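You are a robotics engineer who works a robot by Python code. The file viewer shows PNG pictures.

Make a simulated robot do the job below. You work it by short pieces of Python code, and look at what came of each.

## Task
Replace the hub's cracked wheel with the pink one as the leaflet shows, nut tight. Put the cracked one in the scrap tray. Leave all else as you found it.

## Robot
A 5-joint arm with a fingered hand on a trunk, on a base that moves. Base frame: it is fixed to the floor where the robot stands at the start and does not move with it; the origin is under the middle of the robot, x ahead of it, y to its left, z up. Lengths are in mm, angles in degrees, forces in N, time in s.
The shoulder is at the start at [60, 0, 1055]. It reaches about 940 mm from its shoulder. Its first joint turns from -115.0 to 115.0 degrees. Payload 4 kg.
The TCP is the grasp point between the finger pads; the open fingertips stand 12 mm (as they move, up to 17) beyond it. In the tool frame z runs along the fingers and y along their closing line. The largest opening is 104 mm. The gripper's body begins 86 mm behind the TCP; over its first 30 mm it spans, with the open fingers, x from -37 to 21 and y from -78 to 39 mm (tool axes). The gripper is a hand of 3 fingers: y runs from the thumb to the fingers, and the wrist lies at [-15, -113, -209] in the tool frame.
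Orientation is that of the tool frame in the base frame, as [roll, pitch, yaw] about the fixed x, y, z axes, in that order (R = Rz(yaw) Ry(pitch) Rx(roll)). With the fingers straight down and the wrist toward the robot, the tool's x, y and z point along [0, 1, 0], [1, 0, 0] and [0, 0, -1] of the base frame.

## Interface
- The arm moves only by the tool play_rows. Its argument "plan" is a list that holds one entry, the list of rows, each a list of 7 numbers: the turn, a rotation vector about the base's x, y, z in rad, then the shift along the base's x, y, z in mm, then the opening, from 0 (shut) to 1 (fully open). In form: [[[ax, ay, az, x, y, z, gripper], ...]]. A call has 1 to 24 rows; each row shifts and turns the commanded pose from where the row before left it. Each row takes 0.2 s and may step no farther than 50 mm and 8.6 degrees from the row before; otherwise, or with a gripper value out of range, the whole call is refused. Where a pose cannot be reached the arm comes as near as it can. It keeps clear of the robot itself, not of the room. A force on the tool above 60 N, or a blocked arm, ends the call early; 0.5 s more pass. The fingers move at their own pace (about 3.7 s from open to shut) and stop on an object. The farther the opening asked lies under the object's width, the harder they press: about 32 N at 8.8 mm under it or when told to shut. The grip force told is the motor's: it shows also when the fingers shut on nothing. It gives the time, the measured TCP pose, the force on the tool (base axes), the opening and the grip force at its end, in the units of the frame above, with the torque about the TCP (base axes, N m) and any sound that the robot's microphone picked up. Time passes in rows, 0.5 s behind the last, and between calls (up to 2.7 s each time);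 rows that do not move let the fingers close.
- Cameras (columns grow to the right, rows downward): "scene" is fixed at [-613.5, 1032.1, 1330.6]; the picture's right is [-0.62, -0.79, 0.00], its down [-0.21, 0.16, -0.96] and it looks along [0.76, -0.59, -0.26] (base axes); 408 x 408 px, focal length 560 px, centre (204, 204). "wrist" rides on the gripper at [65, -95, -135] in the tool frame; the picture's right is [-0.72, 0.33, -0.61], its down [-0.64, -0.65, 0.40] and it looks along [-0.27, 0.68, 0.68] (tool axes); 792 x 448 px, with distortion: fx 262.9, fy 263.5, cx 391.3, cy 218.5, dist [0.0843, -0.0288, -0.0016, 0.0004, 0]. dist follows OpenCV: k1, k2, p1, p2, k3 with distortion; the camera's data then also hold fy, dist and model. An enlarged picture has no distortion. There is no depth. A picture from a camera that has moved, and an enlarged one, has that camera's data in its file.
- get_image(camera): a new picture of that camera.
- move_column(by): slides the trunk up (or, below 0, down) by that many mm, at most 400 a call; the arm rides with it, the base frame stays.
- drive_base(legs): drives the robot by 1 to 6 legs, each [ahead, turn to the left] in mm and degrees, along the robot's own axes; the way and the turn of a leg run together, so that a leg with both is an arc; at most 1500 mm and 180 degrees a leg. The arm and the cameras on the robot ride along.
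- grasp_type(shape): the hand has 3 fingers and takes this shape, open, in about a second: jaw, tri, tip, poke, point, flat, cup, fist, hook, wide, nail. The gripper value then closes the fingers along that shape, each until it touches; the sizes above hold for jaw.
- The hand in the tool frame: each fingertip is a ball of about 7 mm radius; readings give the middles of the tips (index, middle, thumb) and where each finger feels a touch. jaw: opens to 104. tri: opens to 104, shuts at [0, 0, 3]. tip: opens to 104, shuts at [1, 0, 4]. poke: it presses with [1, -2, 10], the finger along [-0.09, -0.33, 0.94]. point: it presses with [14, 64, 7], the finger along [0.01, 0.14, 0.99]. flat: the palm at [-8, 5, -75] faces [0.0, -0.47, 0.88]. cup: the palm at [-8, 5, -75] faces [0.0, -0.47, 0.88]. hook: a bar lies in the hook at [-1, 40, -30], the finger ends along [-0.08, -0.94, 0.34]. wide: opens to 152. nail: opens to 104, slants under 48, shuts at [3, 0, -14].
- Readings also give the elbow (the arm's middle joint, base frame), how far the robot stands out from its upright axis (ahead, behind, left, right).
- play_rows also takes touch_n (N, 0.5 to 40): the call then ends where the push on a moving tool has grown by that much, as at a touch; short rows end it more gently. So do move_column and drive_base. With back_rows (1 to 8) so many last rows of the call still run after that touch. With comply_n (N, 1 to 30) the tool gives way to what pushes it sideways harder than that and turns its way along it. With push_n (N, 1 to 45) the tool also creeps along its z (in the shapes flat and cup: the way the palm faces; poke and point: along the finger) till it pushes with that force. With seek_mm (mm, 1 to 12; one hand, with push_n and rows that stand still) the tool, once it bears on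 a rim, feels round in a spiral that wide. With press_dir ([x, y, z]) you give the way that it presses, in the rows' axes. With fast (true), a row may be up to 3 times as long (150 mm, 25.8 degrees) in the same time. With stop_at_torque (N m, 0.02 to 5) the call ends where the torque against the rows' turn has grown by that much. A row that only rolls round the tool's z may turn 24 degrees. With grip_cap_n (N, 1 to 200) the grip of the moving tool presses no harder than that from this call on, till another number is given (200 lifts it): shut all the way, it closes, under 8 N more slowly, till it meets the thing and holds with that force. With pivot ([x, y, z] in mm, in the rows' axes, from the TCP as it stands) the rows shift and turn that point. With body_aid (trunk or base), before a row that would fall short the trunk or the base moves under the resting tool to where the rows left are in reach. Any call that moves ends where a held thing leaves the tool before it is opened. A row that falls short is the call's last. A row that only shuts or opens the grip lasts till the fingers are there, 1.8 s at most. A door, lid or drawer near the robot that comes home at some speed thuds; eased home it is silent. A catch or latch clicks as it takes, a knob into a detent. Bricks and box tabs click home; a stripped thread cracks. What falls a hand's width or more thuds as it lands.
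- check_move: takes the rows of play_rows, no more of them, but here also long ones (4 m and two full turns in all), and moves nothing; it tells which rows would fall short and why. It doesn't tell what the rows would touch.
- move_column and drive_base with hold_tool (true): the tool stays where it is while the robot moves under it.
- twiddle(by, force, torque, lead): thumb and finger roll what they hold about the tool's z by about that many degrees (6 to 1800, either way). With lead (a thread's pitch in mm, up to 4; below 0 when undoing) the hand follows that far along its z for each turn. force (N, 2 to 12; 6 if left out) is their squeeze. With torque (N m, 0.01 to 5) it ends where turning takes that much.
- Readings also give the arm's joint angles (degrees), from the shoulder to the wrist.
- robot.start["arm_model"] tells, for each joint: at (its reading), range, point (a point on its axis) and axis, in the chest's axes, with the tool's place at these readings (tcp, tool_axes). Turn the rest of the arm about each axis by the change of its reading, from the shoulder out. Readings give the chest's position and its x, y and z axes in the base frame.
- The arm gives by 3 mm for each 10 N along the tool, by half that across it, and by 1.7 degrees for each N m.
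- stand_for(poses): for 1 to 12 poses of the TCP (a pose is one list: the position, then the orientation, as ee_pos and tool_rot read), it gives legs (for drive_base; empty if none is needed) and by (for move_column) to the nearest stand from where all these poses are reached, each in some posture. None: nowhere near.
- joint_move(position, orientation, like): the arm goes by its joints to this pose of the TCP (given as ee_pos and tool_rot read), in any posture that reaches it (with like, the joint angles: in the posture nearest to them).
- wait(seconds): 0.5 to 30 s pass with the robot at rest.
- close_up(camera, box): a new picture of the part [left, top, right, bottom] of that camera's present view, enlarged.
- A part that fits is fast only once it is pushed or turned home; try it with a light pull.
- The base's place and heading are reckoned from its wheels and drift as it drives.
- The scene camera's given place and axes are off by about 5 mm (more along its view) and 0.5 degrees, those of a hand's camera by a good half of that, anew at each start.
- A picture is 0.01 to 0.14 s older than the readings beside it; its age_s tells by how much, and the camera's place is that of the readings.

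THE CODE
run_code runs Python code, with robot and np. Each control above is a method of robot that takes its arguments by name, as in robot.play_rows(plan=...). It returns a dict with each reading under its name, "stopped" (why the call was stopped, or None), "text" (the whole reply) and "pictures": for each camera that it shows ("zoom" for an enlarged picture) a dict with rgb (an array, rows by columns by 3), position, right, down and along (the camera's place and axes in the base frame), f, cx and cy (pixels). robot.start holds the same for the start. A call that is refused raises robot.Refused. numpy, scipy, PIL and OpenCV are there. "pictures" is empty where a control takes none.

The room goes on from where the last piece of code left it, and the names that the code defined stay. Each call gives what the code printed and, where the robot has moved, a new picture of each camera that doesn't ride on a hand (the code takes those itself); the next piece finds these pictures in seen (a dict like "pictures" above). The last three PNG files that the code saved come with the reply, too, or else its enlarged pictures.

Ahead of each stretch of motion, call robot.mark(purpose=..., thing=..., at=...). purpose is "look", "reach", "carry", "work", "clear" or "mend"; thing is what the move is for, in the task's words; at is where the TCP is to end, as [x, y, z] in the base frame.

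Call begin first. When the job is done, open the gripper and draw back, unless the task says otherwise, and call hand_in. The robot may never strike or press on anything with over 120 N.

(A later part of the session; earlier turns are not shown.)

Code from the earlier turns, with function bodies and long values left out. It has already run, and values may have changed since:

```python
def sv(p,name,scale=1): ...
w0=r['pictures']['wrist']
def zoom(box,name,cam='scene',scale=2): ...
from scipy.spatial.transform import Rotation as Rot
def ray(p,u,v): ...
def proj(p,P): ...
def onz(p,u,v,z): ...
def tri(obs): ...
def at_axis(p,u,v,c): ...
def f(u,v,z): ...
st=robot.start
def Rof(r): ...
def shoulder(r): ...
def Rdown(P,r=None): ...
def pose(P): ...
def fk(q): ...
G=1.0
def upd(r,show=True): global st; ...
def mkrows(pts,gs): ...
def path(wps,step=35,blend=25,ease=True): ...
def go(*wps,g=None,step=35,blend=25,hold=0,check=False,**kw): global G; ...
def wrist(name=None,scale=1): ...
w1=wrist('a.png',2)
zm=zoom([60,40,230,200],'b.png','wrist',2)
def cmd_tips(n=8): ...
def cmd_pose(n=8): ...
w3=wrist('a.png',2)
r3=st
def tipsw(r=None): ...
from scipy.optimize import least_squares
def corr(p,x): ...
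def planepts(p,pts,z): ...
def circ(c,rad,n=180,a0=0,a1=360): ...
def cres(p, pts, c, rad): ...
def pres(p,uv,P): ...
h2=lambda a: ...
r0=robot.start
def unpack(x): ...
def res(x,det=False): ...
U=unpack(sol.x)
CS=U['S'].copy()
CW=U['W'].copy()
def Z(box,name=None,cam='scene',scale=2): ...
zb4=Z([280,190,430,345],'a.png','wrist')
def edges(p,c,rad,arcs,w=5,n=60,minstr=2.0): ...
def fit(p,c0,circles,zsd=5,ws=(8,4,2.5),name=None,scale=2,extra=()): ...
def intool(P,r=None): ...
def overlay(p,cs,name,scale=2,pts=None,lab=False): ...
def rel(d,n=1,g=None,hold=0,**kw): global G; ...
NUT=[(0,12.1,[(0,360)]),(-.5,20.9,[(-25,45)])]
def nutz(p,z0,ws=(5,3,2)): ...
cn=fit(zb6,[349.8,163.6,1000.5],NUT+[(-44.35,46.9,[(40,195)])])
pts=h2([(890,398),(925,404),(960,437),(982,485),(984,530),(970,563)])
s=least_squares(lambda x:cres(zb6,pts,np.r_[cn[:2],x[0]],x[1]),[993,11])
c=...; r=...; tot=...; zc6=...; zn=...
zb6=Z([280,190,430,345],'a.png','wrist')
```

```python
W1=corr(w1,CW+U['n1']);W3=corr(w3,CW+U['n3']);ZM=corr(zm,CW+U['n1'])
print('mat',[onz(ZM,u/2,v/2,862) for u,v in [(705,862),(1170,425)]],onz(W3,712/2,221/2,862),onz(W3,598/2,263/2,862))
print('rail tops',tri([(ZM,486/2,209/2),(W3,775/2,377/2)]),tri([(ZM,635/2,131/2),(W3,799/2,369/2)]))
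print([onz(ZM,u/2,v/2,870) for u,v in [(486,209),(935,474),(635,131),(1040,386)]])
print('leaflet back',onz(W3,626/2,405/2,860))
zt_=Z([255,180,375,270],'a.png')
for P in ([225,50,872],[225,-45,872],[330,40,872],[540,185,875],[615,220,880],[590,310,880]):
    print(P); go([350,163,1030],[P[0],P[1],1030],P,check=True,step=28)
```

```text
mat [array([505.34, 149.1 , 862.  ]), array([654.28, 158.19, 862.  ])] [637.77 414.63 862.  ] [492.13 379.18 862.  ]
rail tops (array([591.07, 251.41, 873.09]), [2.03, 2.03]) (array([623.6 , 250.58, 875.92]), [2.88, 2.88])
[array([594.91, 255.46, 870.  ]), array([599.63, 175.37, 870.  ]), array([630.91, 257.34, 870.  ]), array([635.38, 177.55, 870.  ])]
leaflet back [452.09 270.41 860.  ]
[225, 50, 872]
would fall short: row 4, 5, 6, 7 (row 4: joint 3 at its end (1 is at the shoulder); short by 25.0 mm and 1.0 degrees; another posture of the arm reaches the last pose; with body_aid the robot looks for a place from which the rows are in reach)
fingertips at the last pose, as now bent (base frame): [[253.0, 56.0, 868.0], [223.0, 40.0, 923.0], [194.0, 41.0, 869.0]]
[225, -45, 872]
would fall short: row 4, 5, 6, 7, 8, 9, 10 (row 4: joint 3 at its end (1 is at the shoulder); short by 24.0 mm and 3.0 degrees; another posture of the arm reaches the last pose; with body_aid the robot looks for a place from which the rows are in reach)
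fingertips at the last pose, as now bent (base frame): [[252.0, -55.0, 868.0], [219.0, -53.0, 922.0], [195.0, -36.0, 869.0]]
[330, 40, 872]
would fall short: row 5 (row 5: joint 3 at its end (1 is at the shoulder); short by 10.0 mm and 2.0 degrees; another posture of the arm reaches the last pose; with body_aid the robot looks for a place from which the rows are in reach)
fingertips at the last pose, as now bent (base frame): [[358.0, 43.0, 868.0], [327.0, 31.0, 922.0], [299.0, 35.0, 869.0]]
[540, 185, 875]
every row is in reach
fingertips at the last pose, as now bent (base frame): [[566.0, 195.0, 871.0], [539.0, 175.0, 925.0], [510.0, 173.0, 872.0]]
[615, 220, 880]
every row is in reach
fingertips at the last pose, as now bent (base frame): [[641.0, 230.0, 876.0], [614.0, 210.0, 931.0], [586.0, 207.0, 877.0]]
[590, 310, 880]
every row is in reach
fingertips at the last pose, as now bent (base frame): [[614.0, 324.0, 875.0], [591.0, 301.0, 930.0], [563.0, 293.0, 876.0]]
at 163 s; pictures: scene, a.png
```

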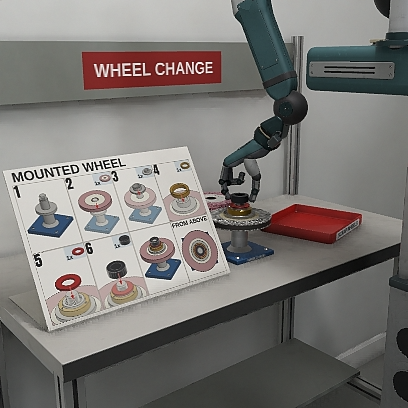

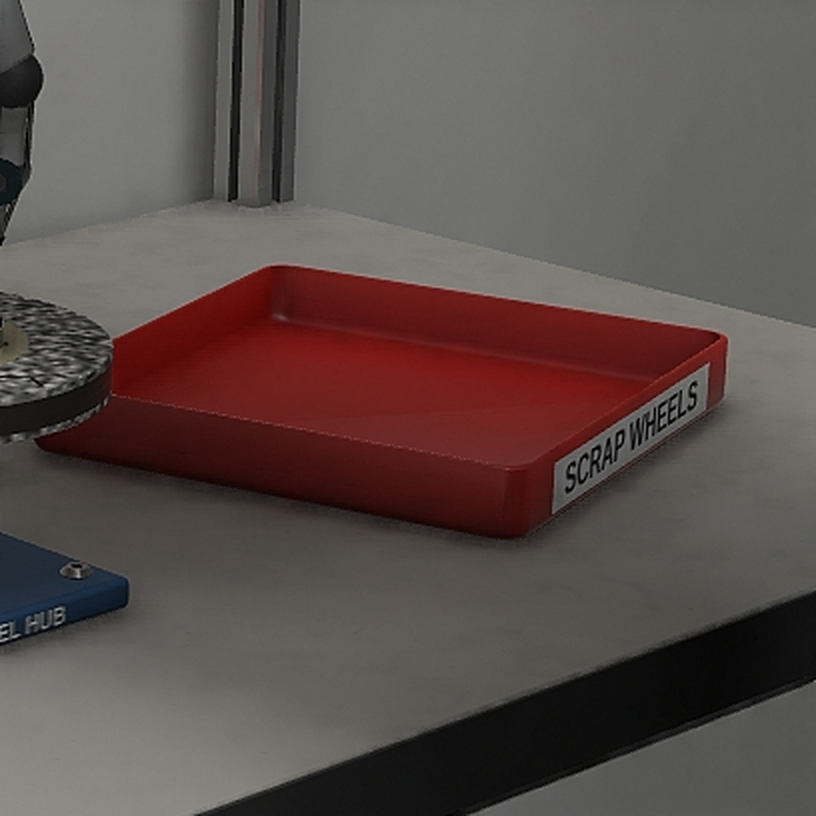

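```python
def grip(g,cap=None,n=1,**kw):
    global G
    G=g
    if cap: kw['grip_cap_n']=cap
    r=upd(robot.play_rows(plan=[[[0,0,0,0,0,0,g]]*n],**kw)); print('  tips',r['fingertips'],'touch',r.get('touch'),'mean',r.get('mean force')); return r
robot.mark(purpose='carry',thing='nut',at=[612,292,874])
r=rel([-0.6,-0.3,1.8],g=0.44)
r=grip(0,10,2)
p=Z([280,190,430,345],None,'wrist'); cn=fit(p,[350,163,1006.8],NUT+[(-50.5,46.9,[(40,195)])]); nut_off=st; nut_pic=p
r=rel([0,0,14],n=3,touch_n=6); print(r['text'])
zc6=Z([205,165,273,233],'b.png'); zb6=Z([280,190,430,345],'a.png','wrist')
```

```text
t 163.7 pos [351.2, 162.5, 1003.5] rot [-179.9, 0.2, 116.9] F [0.1, 0.2, 0.6] T [-0.02, -0.01, 0.0] open 46.4 ff 0.0 stopped None
t 165.2 pos [351.4, 162.8, 1003.5] rot [-179.9, 0.2, 116.9] F [-0.6, 0.5, 0.5] T [0.04, 0.0, 0.02] open 35.3 ff 10.3 stopped None
  tips [[0.5, 24.4, 3.4], [-8.2, -4.2, -53.6], [0.5, -25.7, 3.0]] touch [[-1.1, 20.9, 4.3], None, [0.5, -21.2, 3.1]] mean [-0.1, 0.36, 0.31]
fit [ 348.71  163.88 1006.71] tool [ 2.17 -1.91 -3.21] med [(58, 0.02, 0.08), (11, -0.15, 0.15), (23, 0.15, 0.21)]
t 166.3 pos [349.4, 161.8, 1018.2] rot [-179.8, 0.2, 116.9] F [0.2, 0.2, -1.2] T [-0.03, -0.01, 0.0] open 35.7 ff 9.9 stopped None
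time: 166.3
ee_pos: [349.4, 161.8, 1018.2]
tool_rot: [-179.8, 0.2, 116.9]
ft_force: [0.2, 0.2, -1.2]
ft_torque: [-0.03, -0.01, 0.0]
opening: 35.7
finger_force: 9.9
shape: tip
fingertips: [[-1.3, 24.1, 3.6], [-9.3, -2.2, -57.6], [1.2, -25.5, 3.6]]
touch: [[-1.0, 20.1, 2.9], -, [0.9, -20.9, 3.0]]
joint angles: [-26.6, 61.9, 0.0, 140.1, 0.0, -58.9, -0.3]
elbow: [342.3, 140.8, 1572.1]
joints allow a turn about the tool's z of: [0.0, 0.0]
trunk travel left (down, up): [-958.0, 32.0]
robot x, y, heading: [0.9, -2.9, 0.1]
stands out: [422.0, 286.0, 326.0, 326.0]
chest position: [0.9, -0.7, 1442.4]
chest axes: [[1.0, 0.0, 0.0], [0.0, 1.0, -0.0001], [0.0, 0.0001, 1.0]]
at 166 s; pictures: scene, b.png, a.png
```

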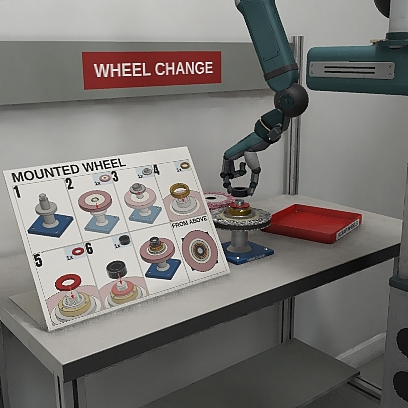

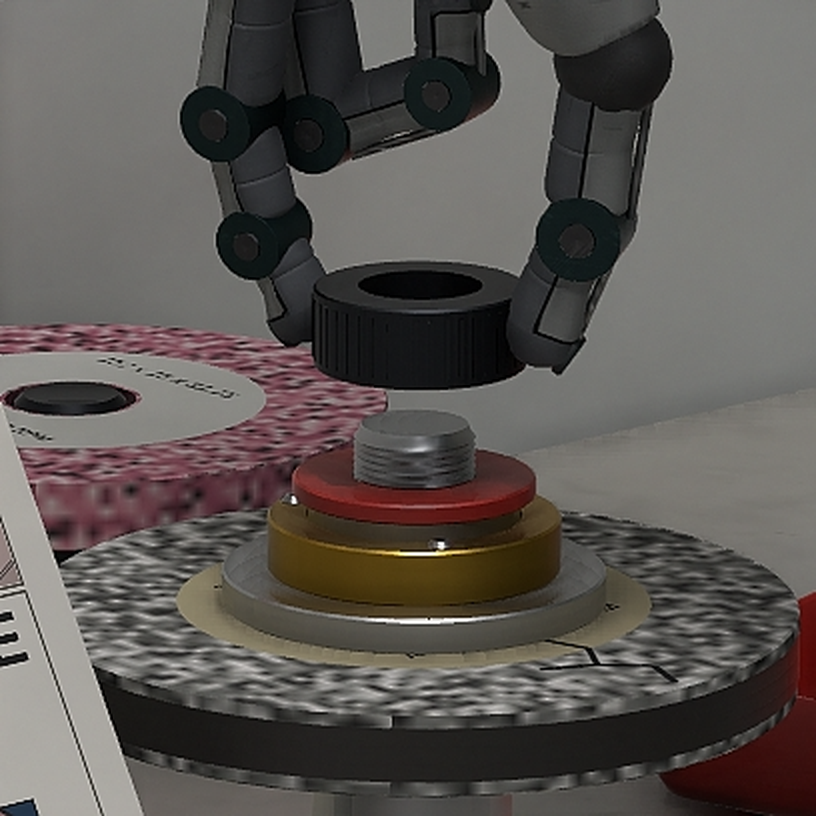

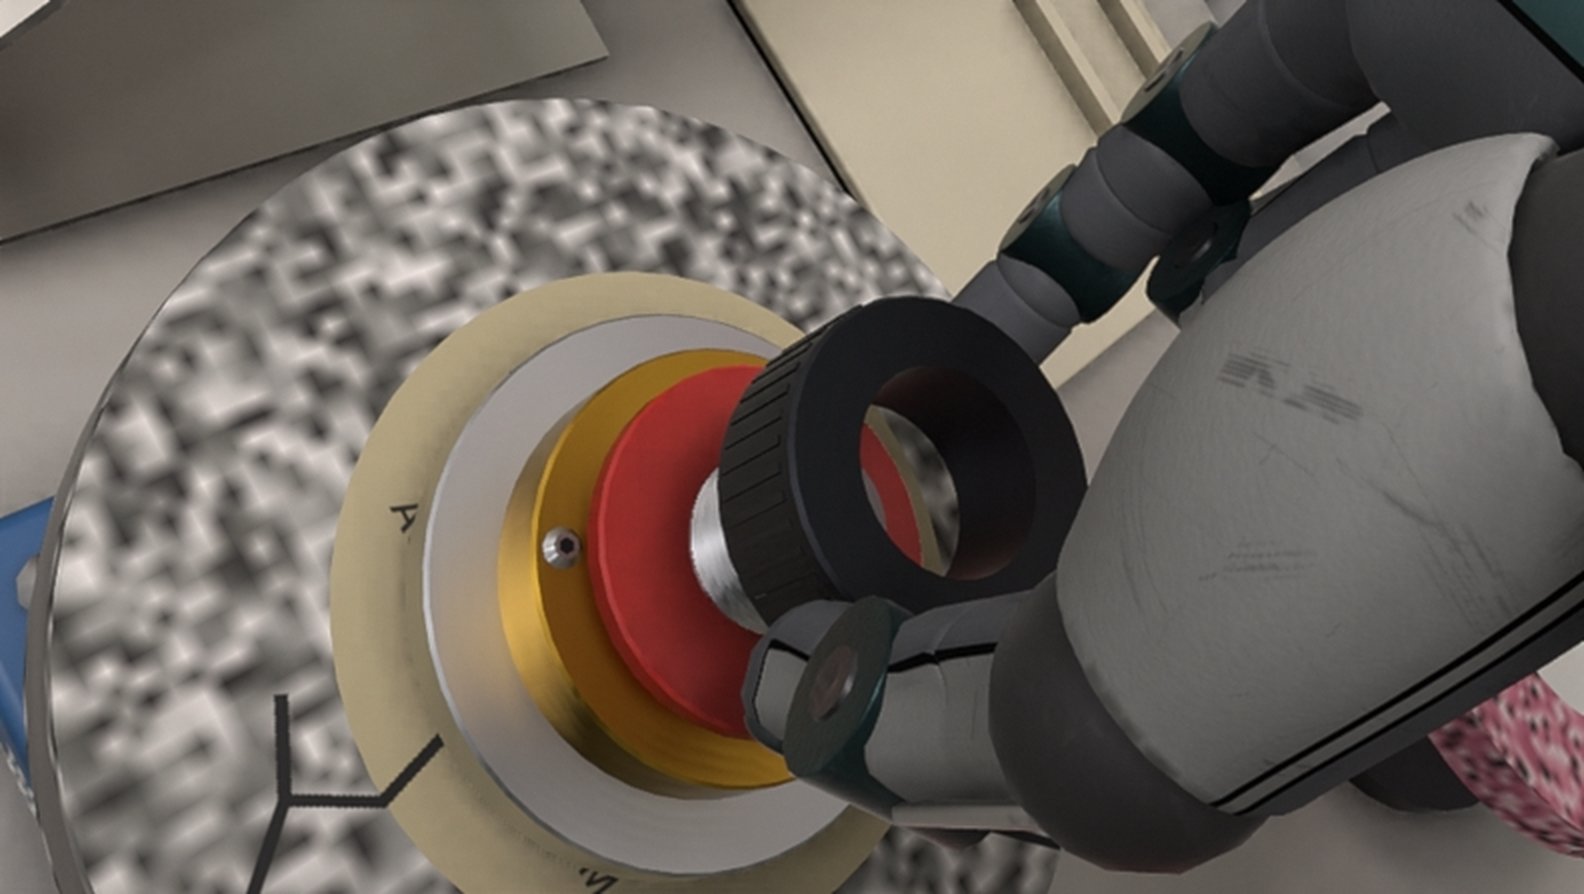

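```python
def mount(p,r):
    R=Rof(r);M=np.array([p['right'],p['down'],p['along']]).T
    return R.inv().apply(p['position']-r['ee_pos']),R.inv().as_matrix()@M
for pp,rr in ((w0,r0),(w3,r3),(zb4['raw'],zb4['st']),(nut_pic['raw'],nut_pic['st']),(zb6['raw'],zb6['st'])): print(mount(pp,rr)[0],Rot.from_matrix(mount(pp,rr)[1]).as_rotvec(degrees=True))
MP=(mount(w0,r0)[0]+mount(zb4['raw'],zb4['st'])[0])/2; MR=Rot.from_matrix(mount(w0,r0)[1])
print(robot.get_image(camera='wrist')['text'])
go([440,150,1020],[570,200,970],[612,292,915],[612,292,884],check=True)
r=go([440,150,1020],[570,200,970],[612,292,915],[612,292,884],blend=40)
w4=wrist('a.png',2)
```

```text
[  64.11  -93.74 -135.1 ] [-38.89  48.08 134.37]
[  65.18  -93.67 -134.08] [-38.95  47.78 134.34]
[  64.53  -94.28 -134.26] [-38.96  47.92 134.44]
[  65.61  -95.78 -133.76] [-38.67  47.94 134.38]
[  64.3   -93.87 -134.1 ] [-38.82  48.1  134.32]
taken
every row is in reach
fingertips at the last pose, as now bent (base frame): [[635.0, 302.0, 879.0], [614.0, 283.0, 941.0], [589.0, 282.0, 880.0]]
t 169.2 pos [612.3, 292.5, 881.9] rot [179.9, -0.1, 116.2] F [-0.3, -0.1, -0.6] T [0.03, 0.04, -0.03] open 35.6 ff 9.5 stopped None
at 169 s; pictures: scene, a.png
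```

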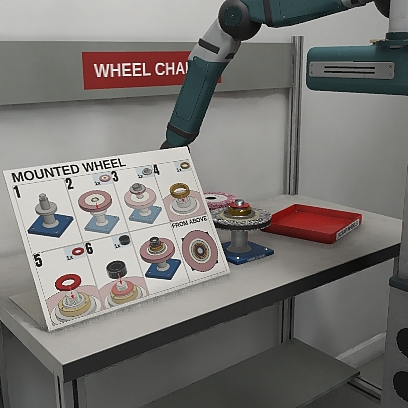

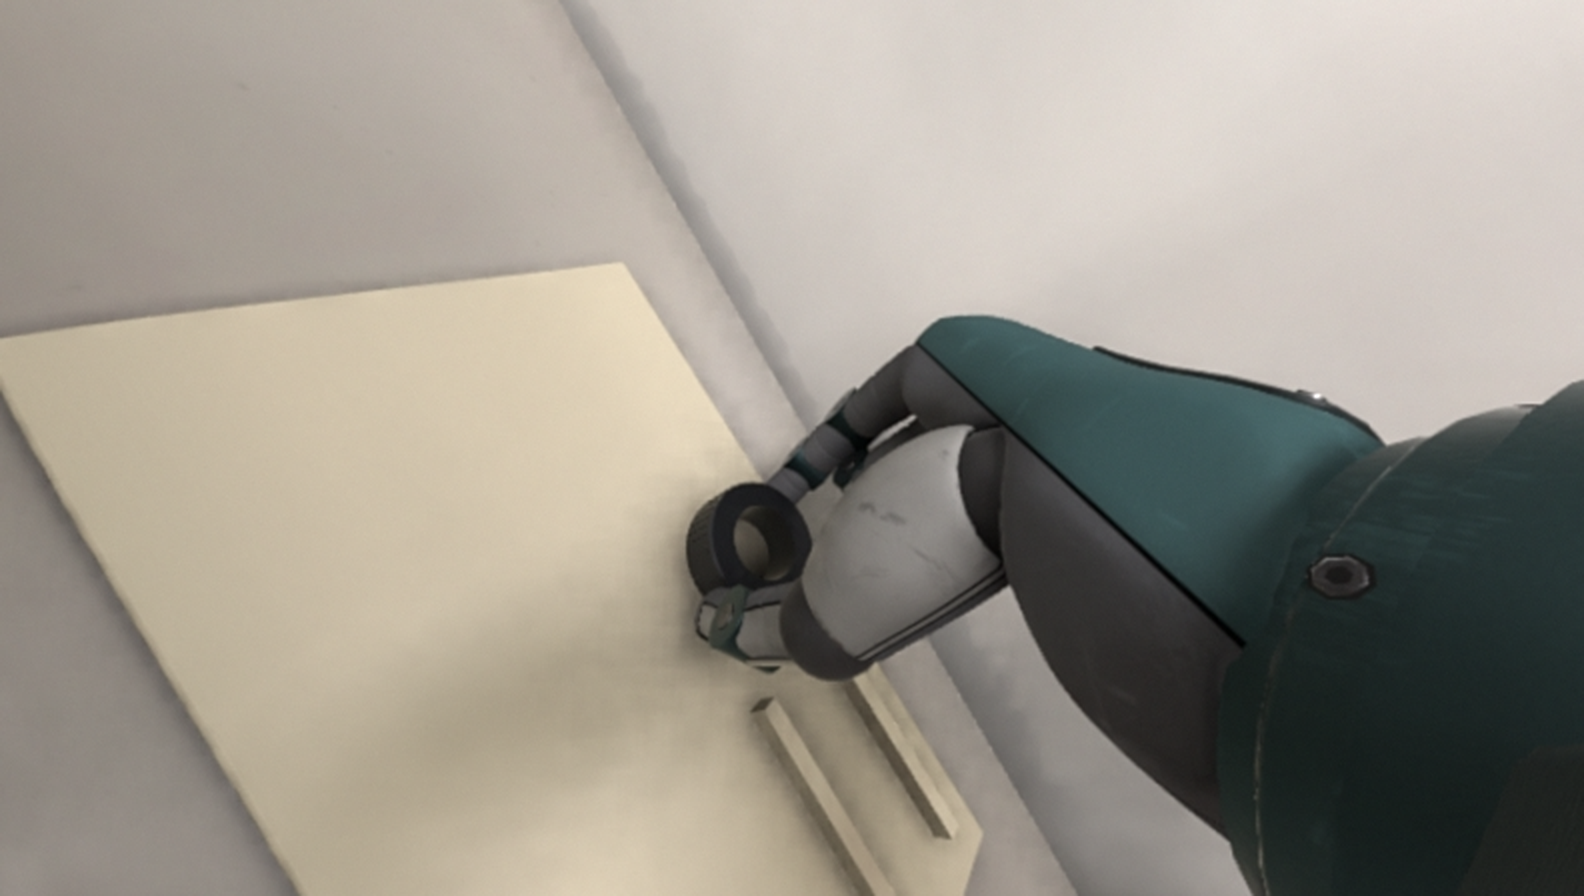

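```python
MP,MM=mount(corr(w3,CW+U['n3']),r3)
def fixcam(p,r):
    q=dict(p);R=Rof(r);q['position']=R.apply(MP)+r['ee_pos'];q['right'],q['down'],q['along']=(R.as_matrix()@MM).T;q['raw']=p;q['st']=r;return q
def Z(box,name=None,cam='scene',scale=2):
    p=robot.close_up(camera=cam,box=box)['pictures']['zoom']
    if name: sv(p,name,scale)
    if cam=='wrist': return fixcam(p,st)
    q=corr(p,CS); q['raw']=p; q['st']=st
    return q
WB=[280,190,430,345]
NUT2=[(0,12.1,[(0,360)]),(-.5,20.9,[(-25,0),(45,60)]),(-14.6,20.9,[(90,170)])]
p=Z(WB,None,'wrist'); c=fit(p,np.array(st['ee_pos'])+[0,0,3.3],NUT2,zsd=1)
r=rel([0,0,-14],n=7,touch_n=2.5)
p=Z(WB,None,'wrist'); c=fit(p,np.array(st['ee_pos'])+[0,0,3.3],NUT2,zsd=1,name='a.png')
```

```text
fit [610.8  293.23 886.95] tool [ 1.33 -1.01 -5.05] med [(56, 0.04, 0.06), (7, -0.15, 0.15), (13, 0.11, 0.13)]
t 170.7 pos [613.4, 293.1, 878.1] rot [179.9, -0.1, 116.2] F [0.6, 0.4, 0.6] T [-0.01, -0.02, -0.03] open 35.9 ff 9.9 stopped stopped in row 5: the force on the tool changed by as much as was asked; the commanded pose now lies on the row's line, as far along as the tool got
fit [612.28 293.6  883.17] tool [ 0.95 -0.77 -5.07] med [(57, 0.04, 0.07), (7, -0.15, 0.15), (13, 0.1, 0.1)]
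at 171 s; pictures: scene, a.png
```

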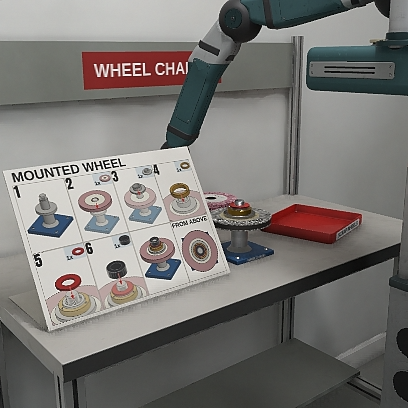

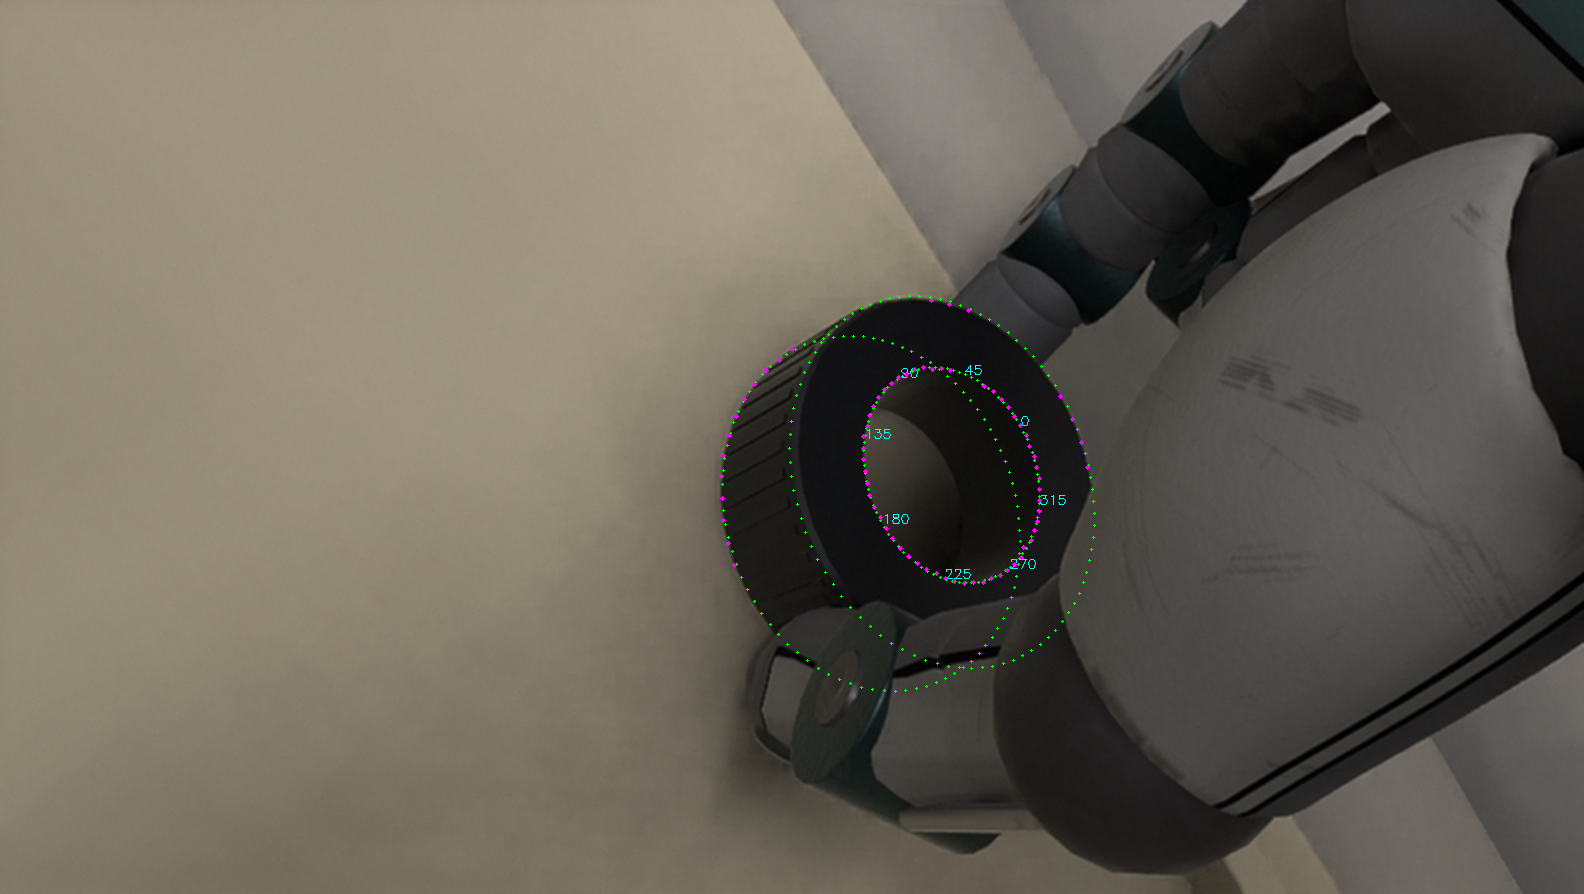

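```python
zr=Z([350,320,520,448],'a.png','wrist'); zr2=Z([260,90,380,190],'b.png','wrist')
W4=corr(w4,CW)
print(tri([(W4,622/2,263/2),(W3,712/2,221/2)]),tri([(W4,983/2,832/2),(ZM,1170/2,425/2)]))
print(tri([(W4,769/2,701/2),(ZM,486/2,209/2)]),tri([(W4,947/2,836/2),(ZM,1040/2,386/2)]))
```

```text
(array([642.24, 418.66, 858.87]), [1.31, 1.31]) (array([652.11, 157.12, 865.65]), [0.63, 0.63])
(array([592.94, 253.38, 873.36]), [0.21, 0.21]) (array([631.65, 176.03, 872.73]), [1.25, 1.25])
at 171 s; pictures: a.png, b.png
```

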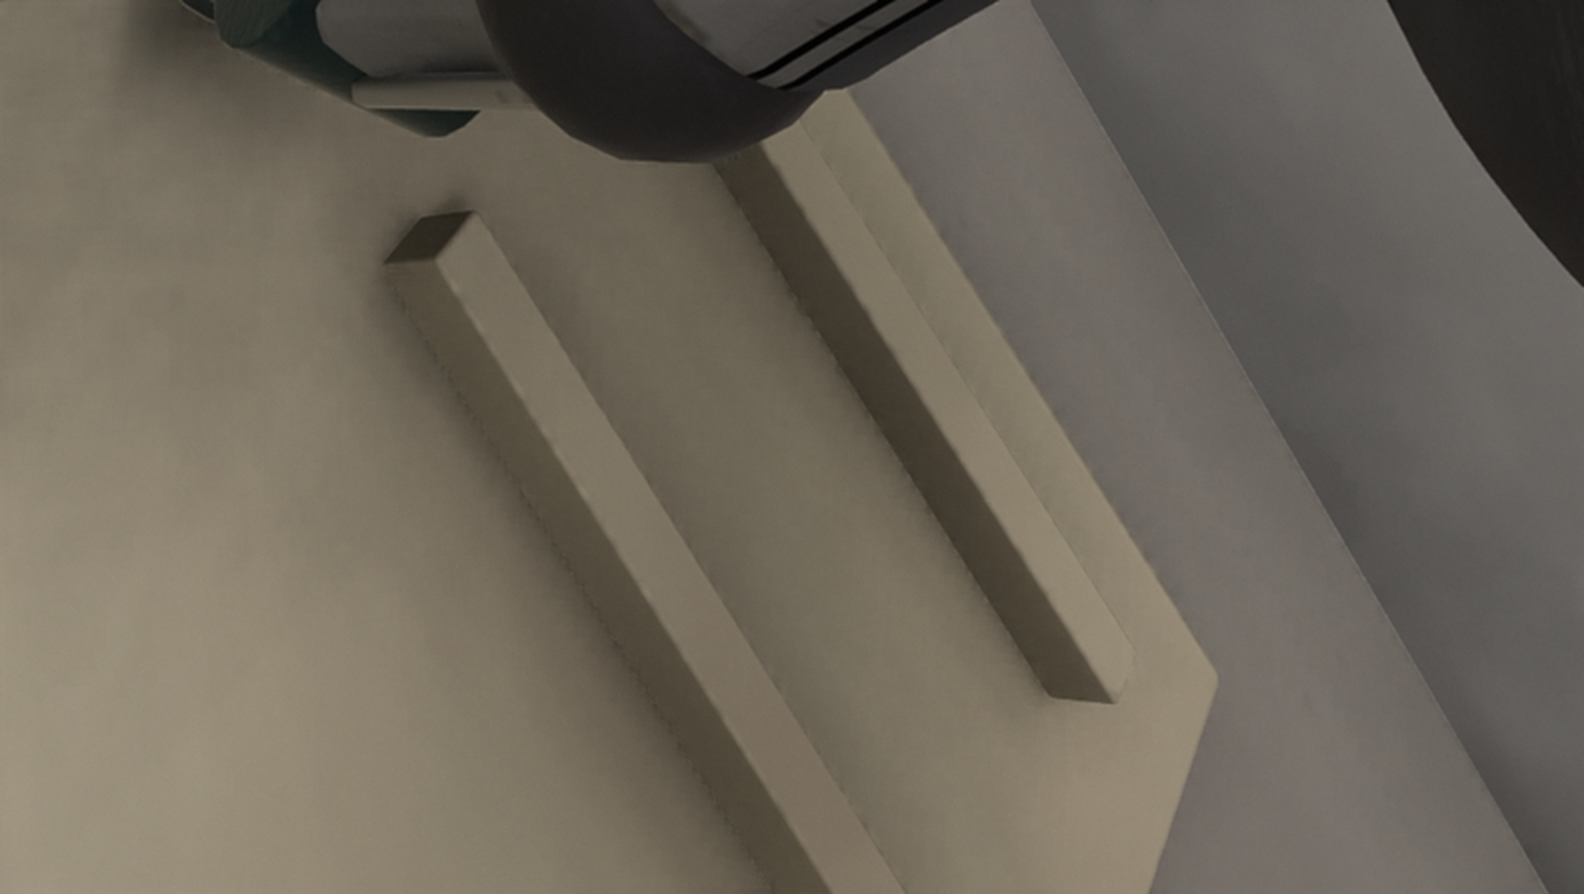

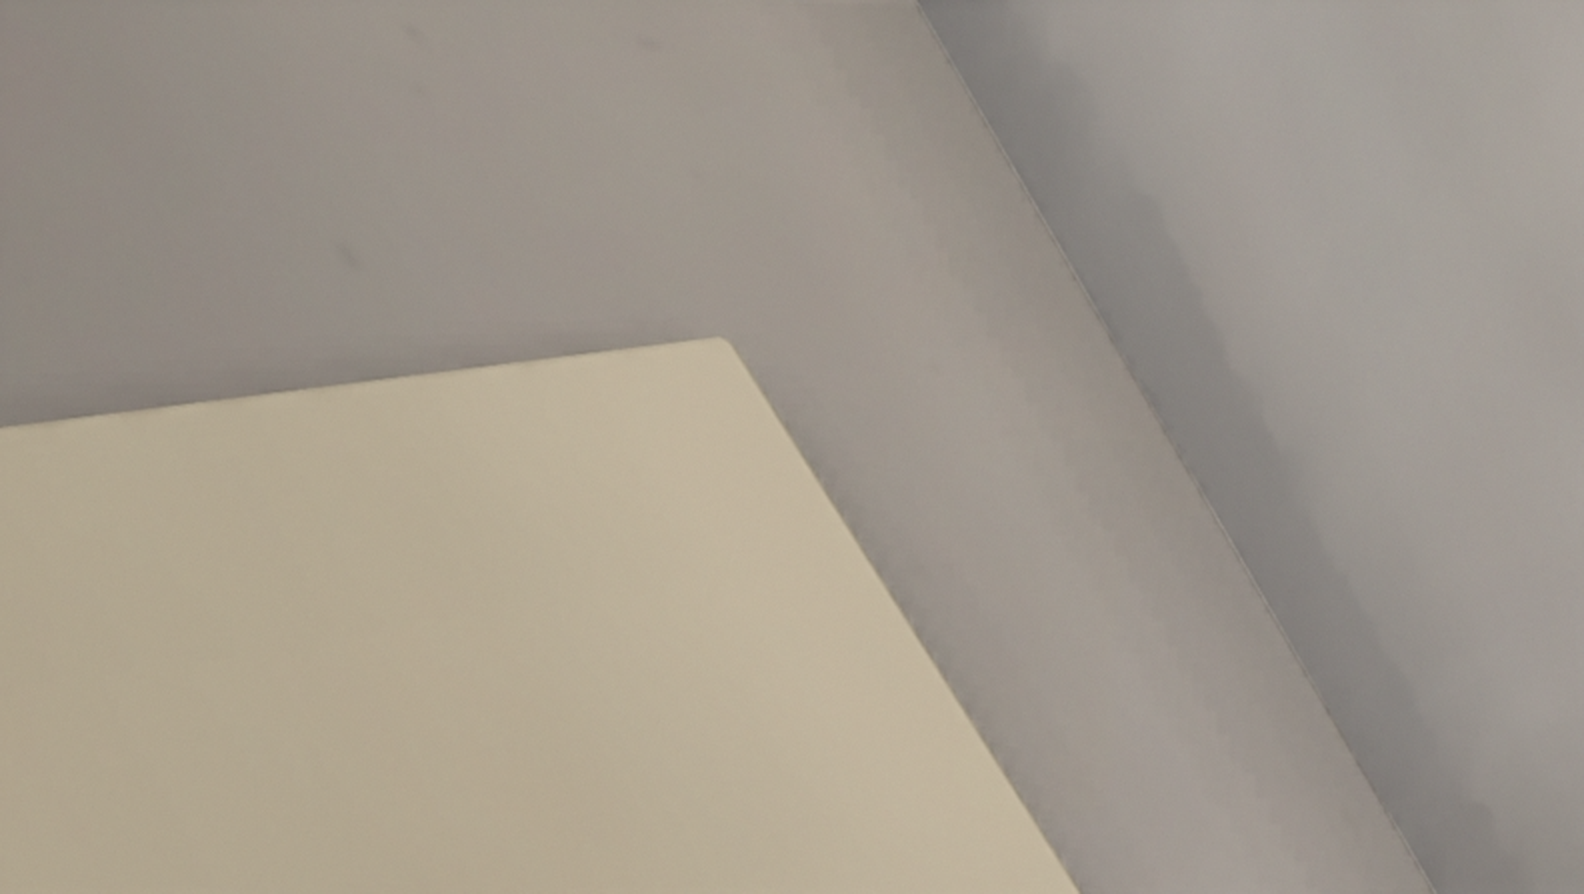

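```python
robot.mark(purpose='clear',thing='nut',at=[612,292,915])
r=grip(0.56)
p=Z(WB,None,'wrist'); NUTP=fit(p,[612.5,293.5,881.5],NUT2,zsd=.5); nut_put=st
robot.mark(purpose='reach',thing='red washer',at=[349.8,163,986])
r=go([613,293,915],[570,200,975],[440,150,1025],[349.8,163,1025],[349.8,163,997],blend=30)
LAB=(-28,46.9,[(40,195)])
WASH=[(-.3,23.6,[(-40,60)]),LAB]
p=Z(WB,None,'wrist'); c=fit(p,[349.8,163,984.3],WASH,zsd=1,name='a.png',ws=(12,5,2.5),extra=[(-4,23.7),(8,11),(0,12.5)])
zc6=Z([205,175,273,243],'b.png');print(proj(zc6,tipsw())*2,st['fingertips'])
```

```text
t 172.1 pos [613.1, 292.8, 878.0] rot [179.9, -0.1, 116.2] F [-0.5, -0.3, 0.1] T [0.0, -0.01, -0.01] open 59.0 ff 0.1 stopped None
  tips [[-0.8, 36.9, 4.0], [-9.0, -4.0, -49.0], [0.1, -36.9, 3.2]] touch None mean [-0.14, 0.12, 0.31]
fit [612.72 293.46 882.64] tool [ 0.77 -0.04 -4.64] med [(55, 0.07, 0.1), (7, -0.14, 0.14), (13, 0.17, 0.17)]
t 175.1 pos [347.9, 165.1, 998.2] rot [179.9, 0.1, 117.2] F [0.6, 0.0, -0.2] T [0.02, 0.02, 0.0] open 59.0 ff 0.1 stopped None
fit [349.77 164.55 983.05] tool [-1.31  1.38 15.15] med [(16, -0.22, 0.25), (24, 0.03, 0.2)]
[[241.22 281.67]
 [450.18  37.43]
 [589.96 315.39]] [[-0.8, 36.9, 4.0], [-9.1, -3.9, -47.5], [0.1, -36.9, 3.2]]
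at 175 s; pictures: scene, a.png, b.png
```

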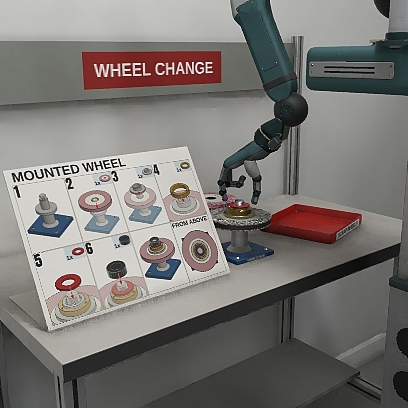

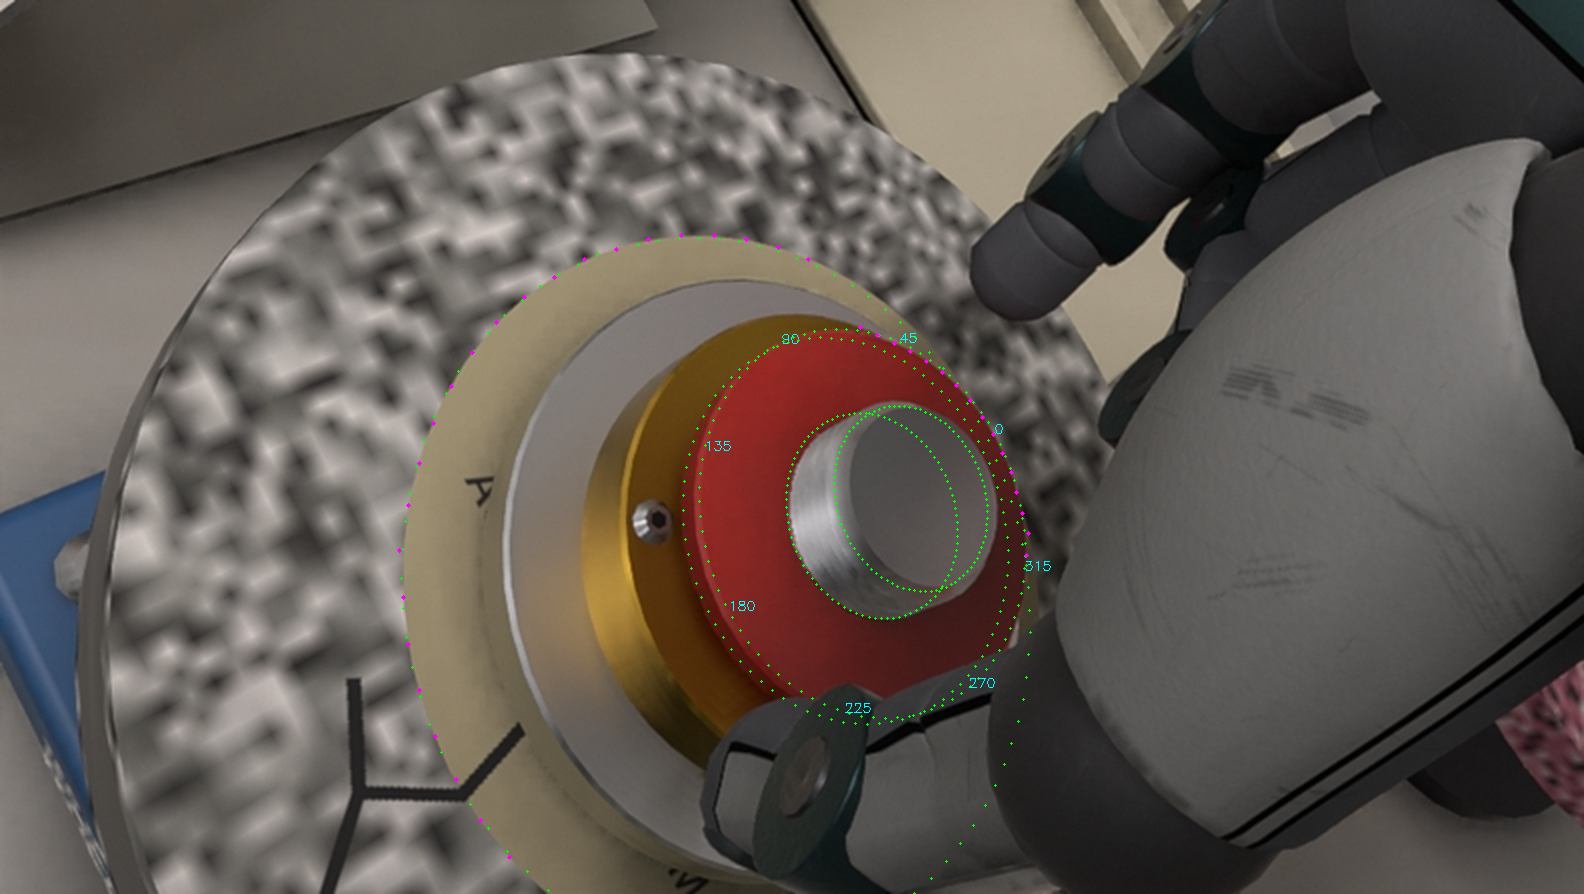

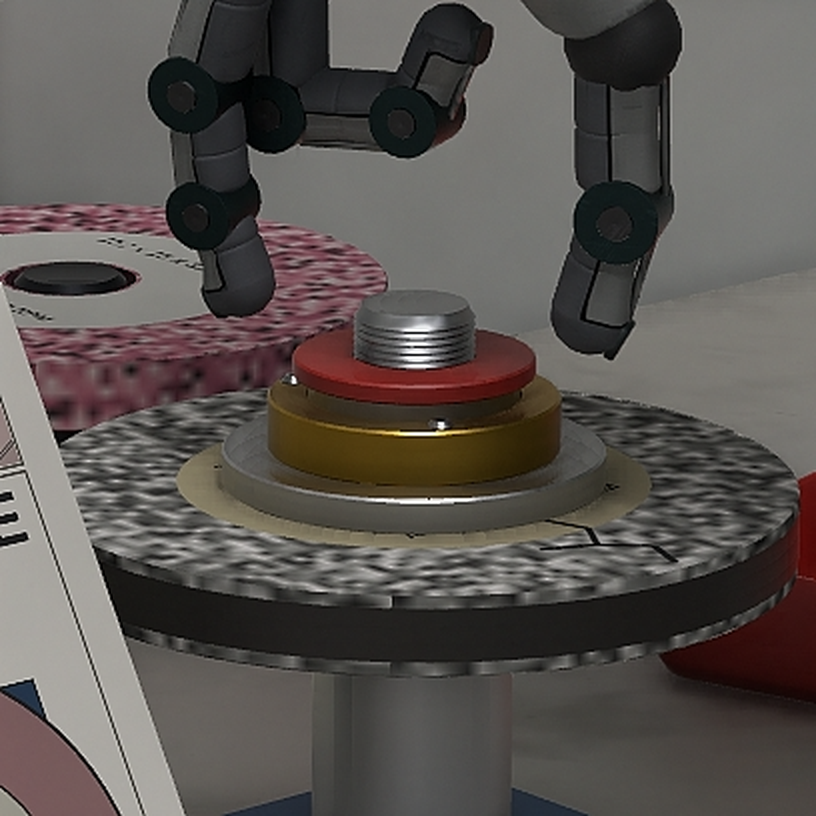

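```python
def frontz(p,v,rad,c=(349.8,163),u=414):
    o,d=ray(p,u/2,v/2);n=np.array([c[0]-o[0],c[1]-o[1]]);L=np.linalg.norm(n)-rad
    return round(float(o[2]+d[2]*L/np.linalg.norm(d[:2])),1)
print('washer top',frontz(zc6,387,23.3),'bot',frontz(zc6,404,23.5),'brass top',frontz(zc6,430,28.2),'bot',frontz(zc6,486,28.6),'flange top',frontz(zc6,500,37.2),'bot',frontz(zc6,533,37.6),'wheel top',frontz(zc6,598,76),'bot',frontz(zc6,676,76),'spindle',frontz(zc6,290,-10.5))
c=fit(p,[349.8,163.5,984.5],WASH,zsd=.1)
def toward(c,dz,off=(0.5,-0.2),**kw):
    # relative move that puts point c at tool xy = off, and lowers by dz
    t=intool(c);R=Rof(st);d=np.array(c)-st['ee_pos']-R.apply([off[0],off[1],0]);d[2]=dz
    print('  move',d);return rel(d,**kw)
r=toward(c,-11.8,n=2,g=0.52)
p=Z(WB,None,'wrist'); c=fit(p,[*st['ee_pos'][:2],984.3],[(-.3,23.6,[(-15,60)]),(-3.6,23.6,[(90,170)]),LAB],zsd=.3,name='a.png',ws=(8,4,2.5))
zc7=Z([205,175,273,243],'b.png');print(proj(zc7,tipsw())*2,st['fingertips'])
```

```text
washer top 982.3 bot 978.9 brass top 975.0 bot 963.8 flange top 963.5 bot 956.9 wheel top 955.6 bot 940.3 spindle 993.0
fit [349.25 164.47 984.49] tool [-1.15  0.89 13.72] med [(5, -0.37, 0.37), (24, 0.0, 0.1)]
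  move [  1.76  -0.98 -11.8 ]
t 176.0 pos [349.9, 163.5, 985.9] rot [179.9, 0.1, 116.7] F [-0.5, 0.4, -0.3] T [-0.01, -0.03, -0.04] open 52.1 ff 0.0 stopped None
fit [349.84 164.89 984.56] tool [1.27 0.56 1.34] med [(3, 0.1, 0.1), (5, -0.15, 0.23), (24, 0.02, 0.06)]
[[259.39 339.08]
 [449.26  95.86]
 [572.68 370.25]] [[-0.5, 32.9, 3.8], [-9.1, -3.9, -47.5], [-0.2, -33.7, 3.0]]
at 176 s; pictures: scene, a.png, b.png
```

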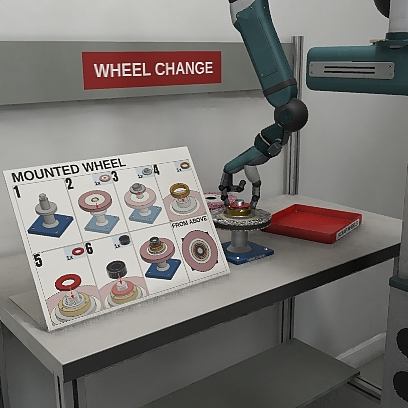

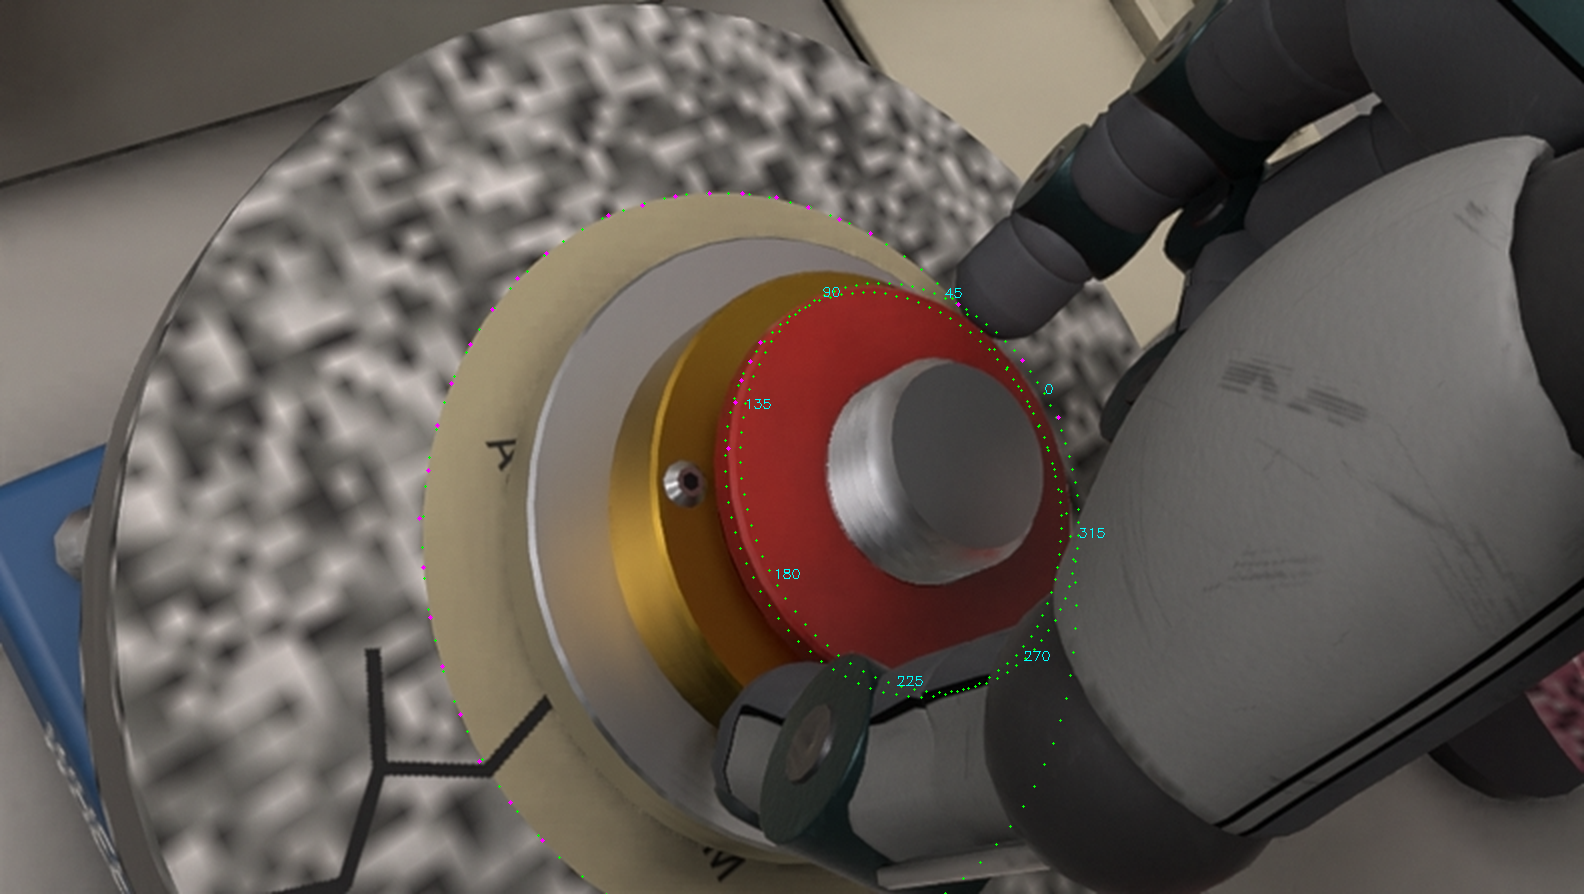

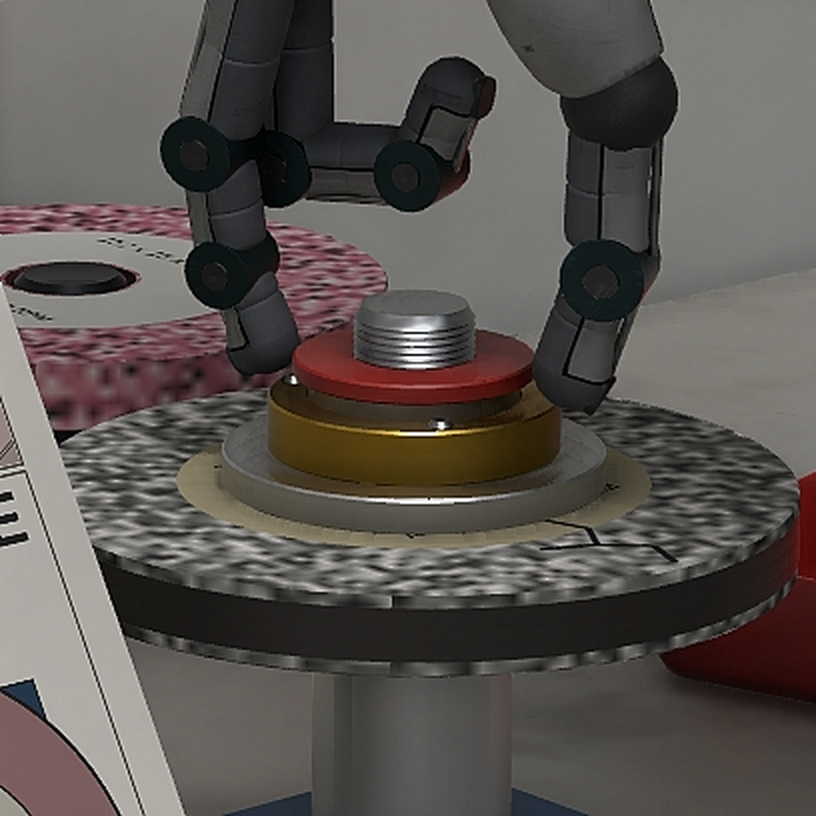

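```python
r=rel([0,0.3,-1.2])
robot.mark(purpose='carry',thing='red washer',at=[612.7,293.4,888])
r=grip(0,8,2); wash_off=st
zc7=Z([205,175,273,243],'c.png')
r=rel([0,0,22],n=5,touch_n=5); print(r['fingertips'],r.get('touch'))
zc6=Z([205,165,273,233],'b.png'); p=Z(WB,'a.png','wrist')
```

```text
t 176.8 pos [350.9, 162.4, 983.9] rot [180.0, 0.0, 116.8] F [0.0, -0.2, -0.1] T [0.01, 0.04, -0.03] open 53.2 ff 0.0 stopped None
t 178.3 pos [351.4, 162.0, 984.3] rot [179.9, 0.1, 116.8] F [-1.3, 1.4, 0.6] T [0.02, 0.02, 0.02] open 43.2 ff 8.0 stopped None
  tips [[-0.4, 28.4, 4.3], [-8.6, -3.4, -54.0], [0.0, -28.8, 2.8]] touch [[0.7, 24.5, 4.2], None, [-1.3, -23.7, 2.8]] mean [-0.33, 0.22, 0.7]
t 179.8 pos [350.0, 162.6, 1005.2] rot [180.0, 0.1, 116.8] F [-0.7, -0.1, -0.9] T [0.01, -0.01, -0.01] open 43.1 ff 8.1 stopped None
[[-0.4, 28.4, 4.3], [-9.0, -2.0, -58.9], [0.0, -28.8, 2.8]] [[0.8, 23.0, 3.6], None, [-1.3, -23.9, 2.4]]
at 180 s; pictures: scene, c.png, b.png, a.png
```

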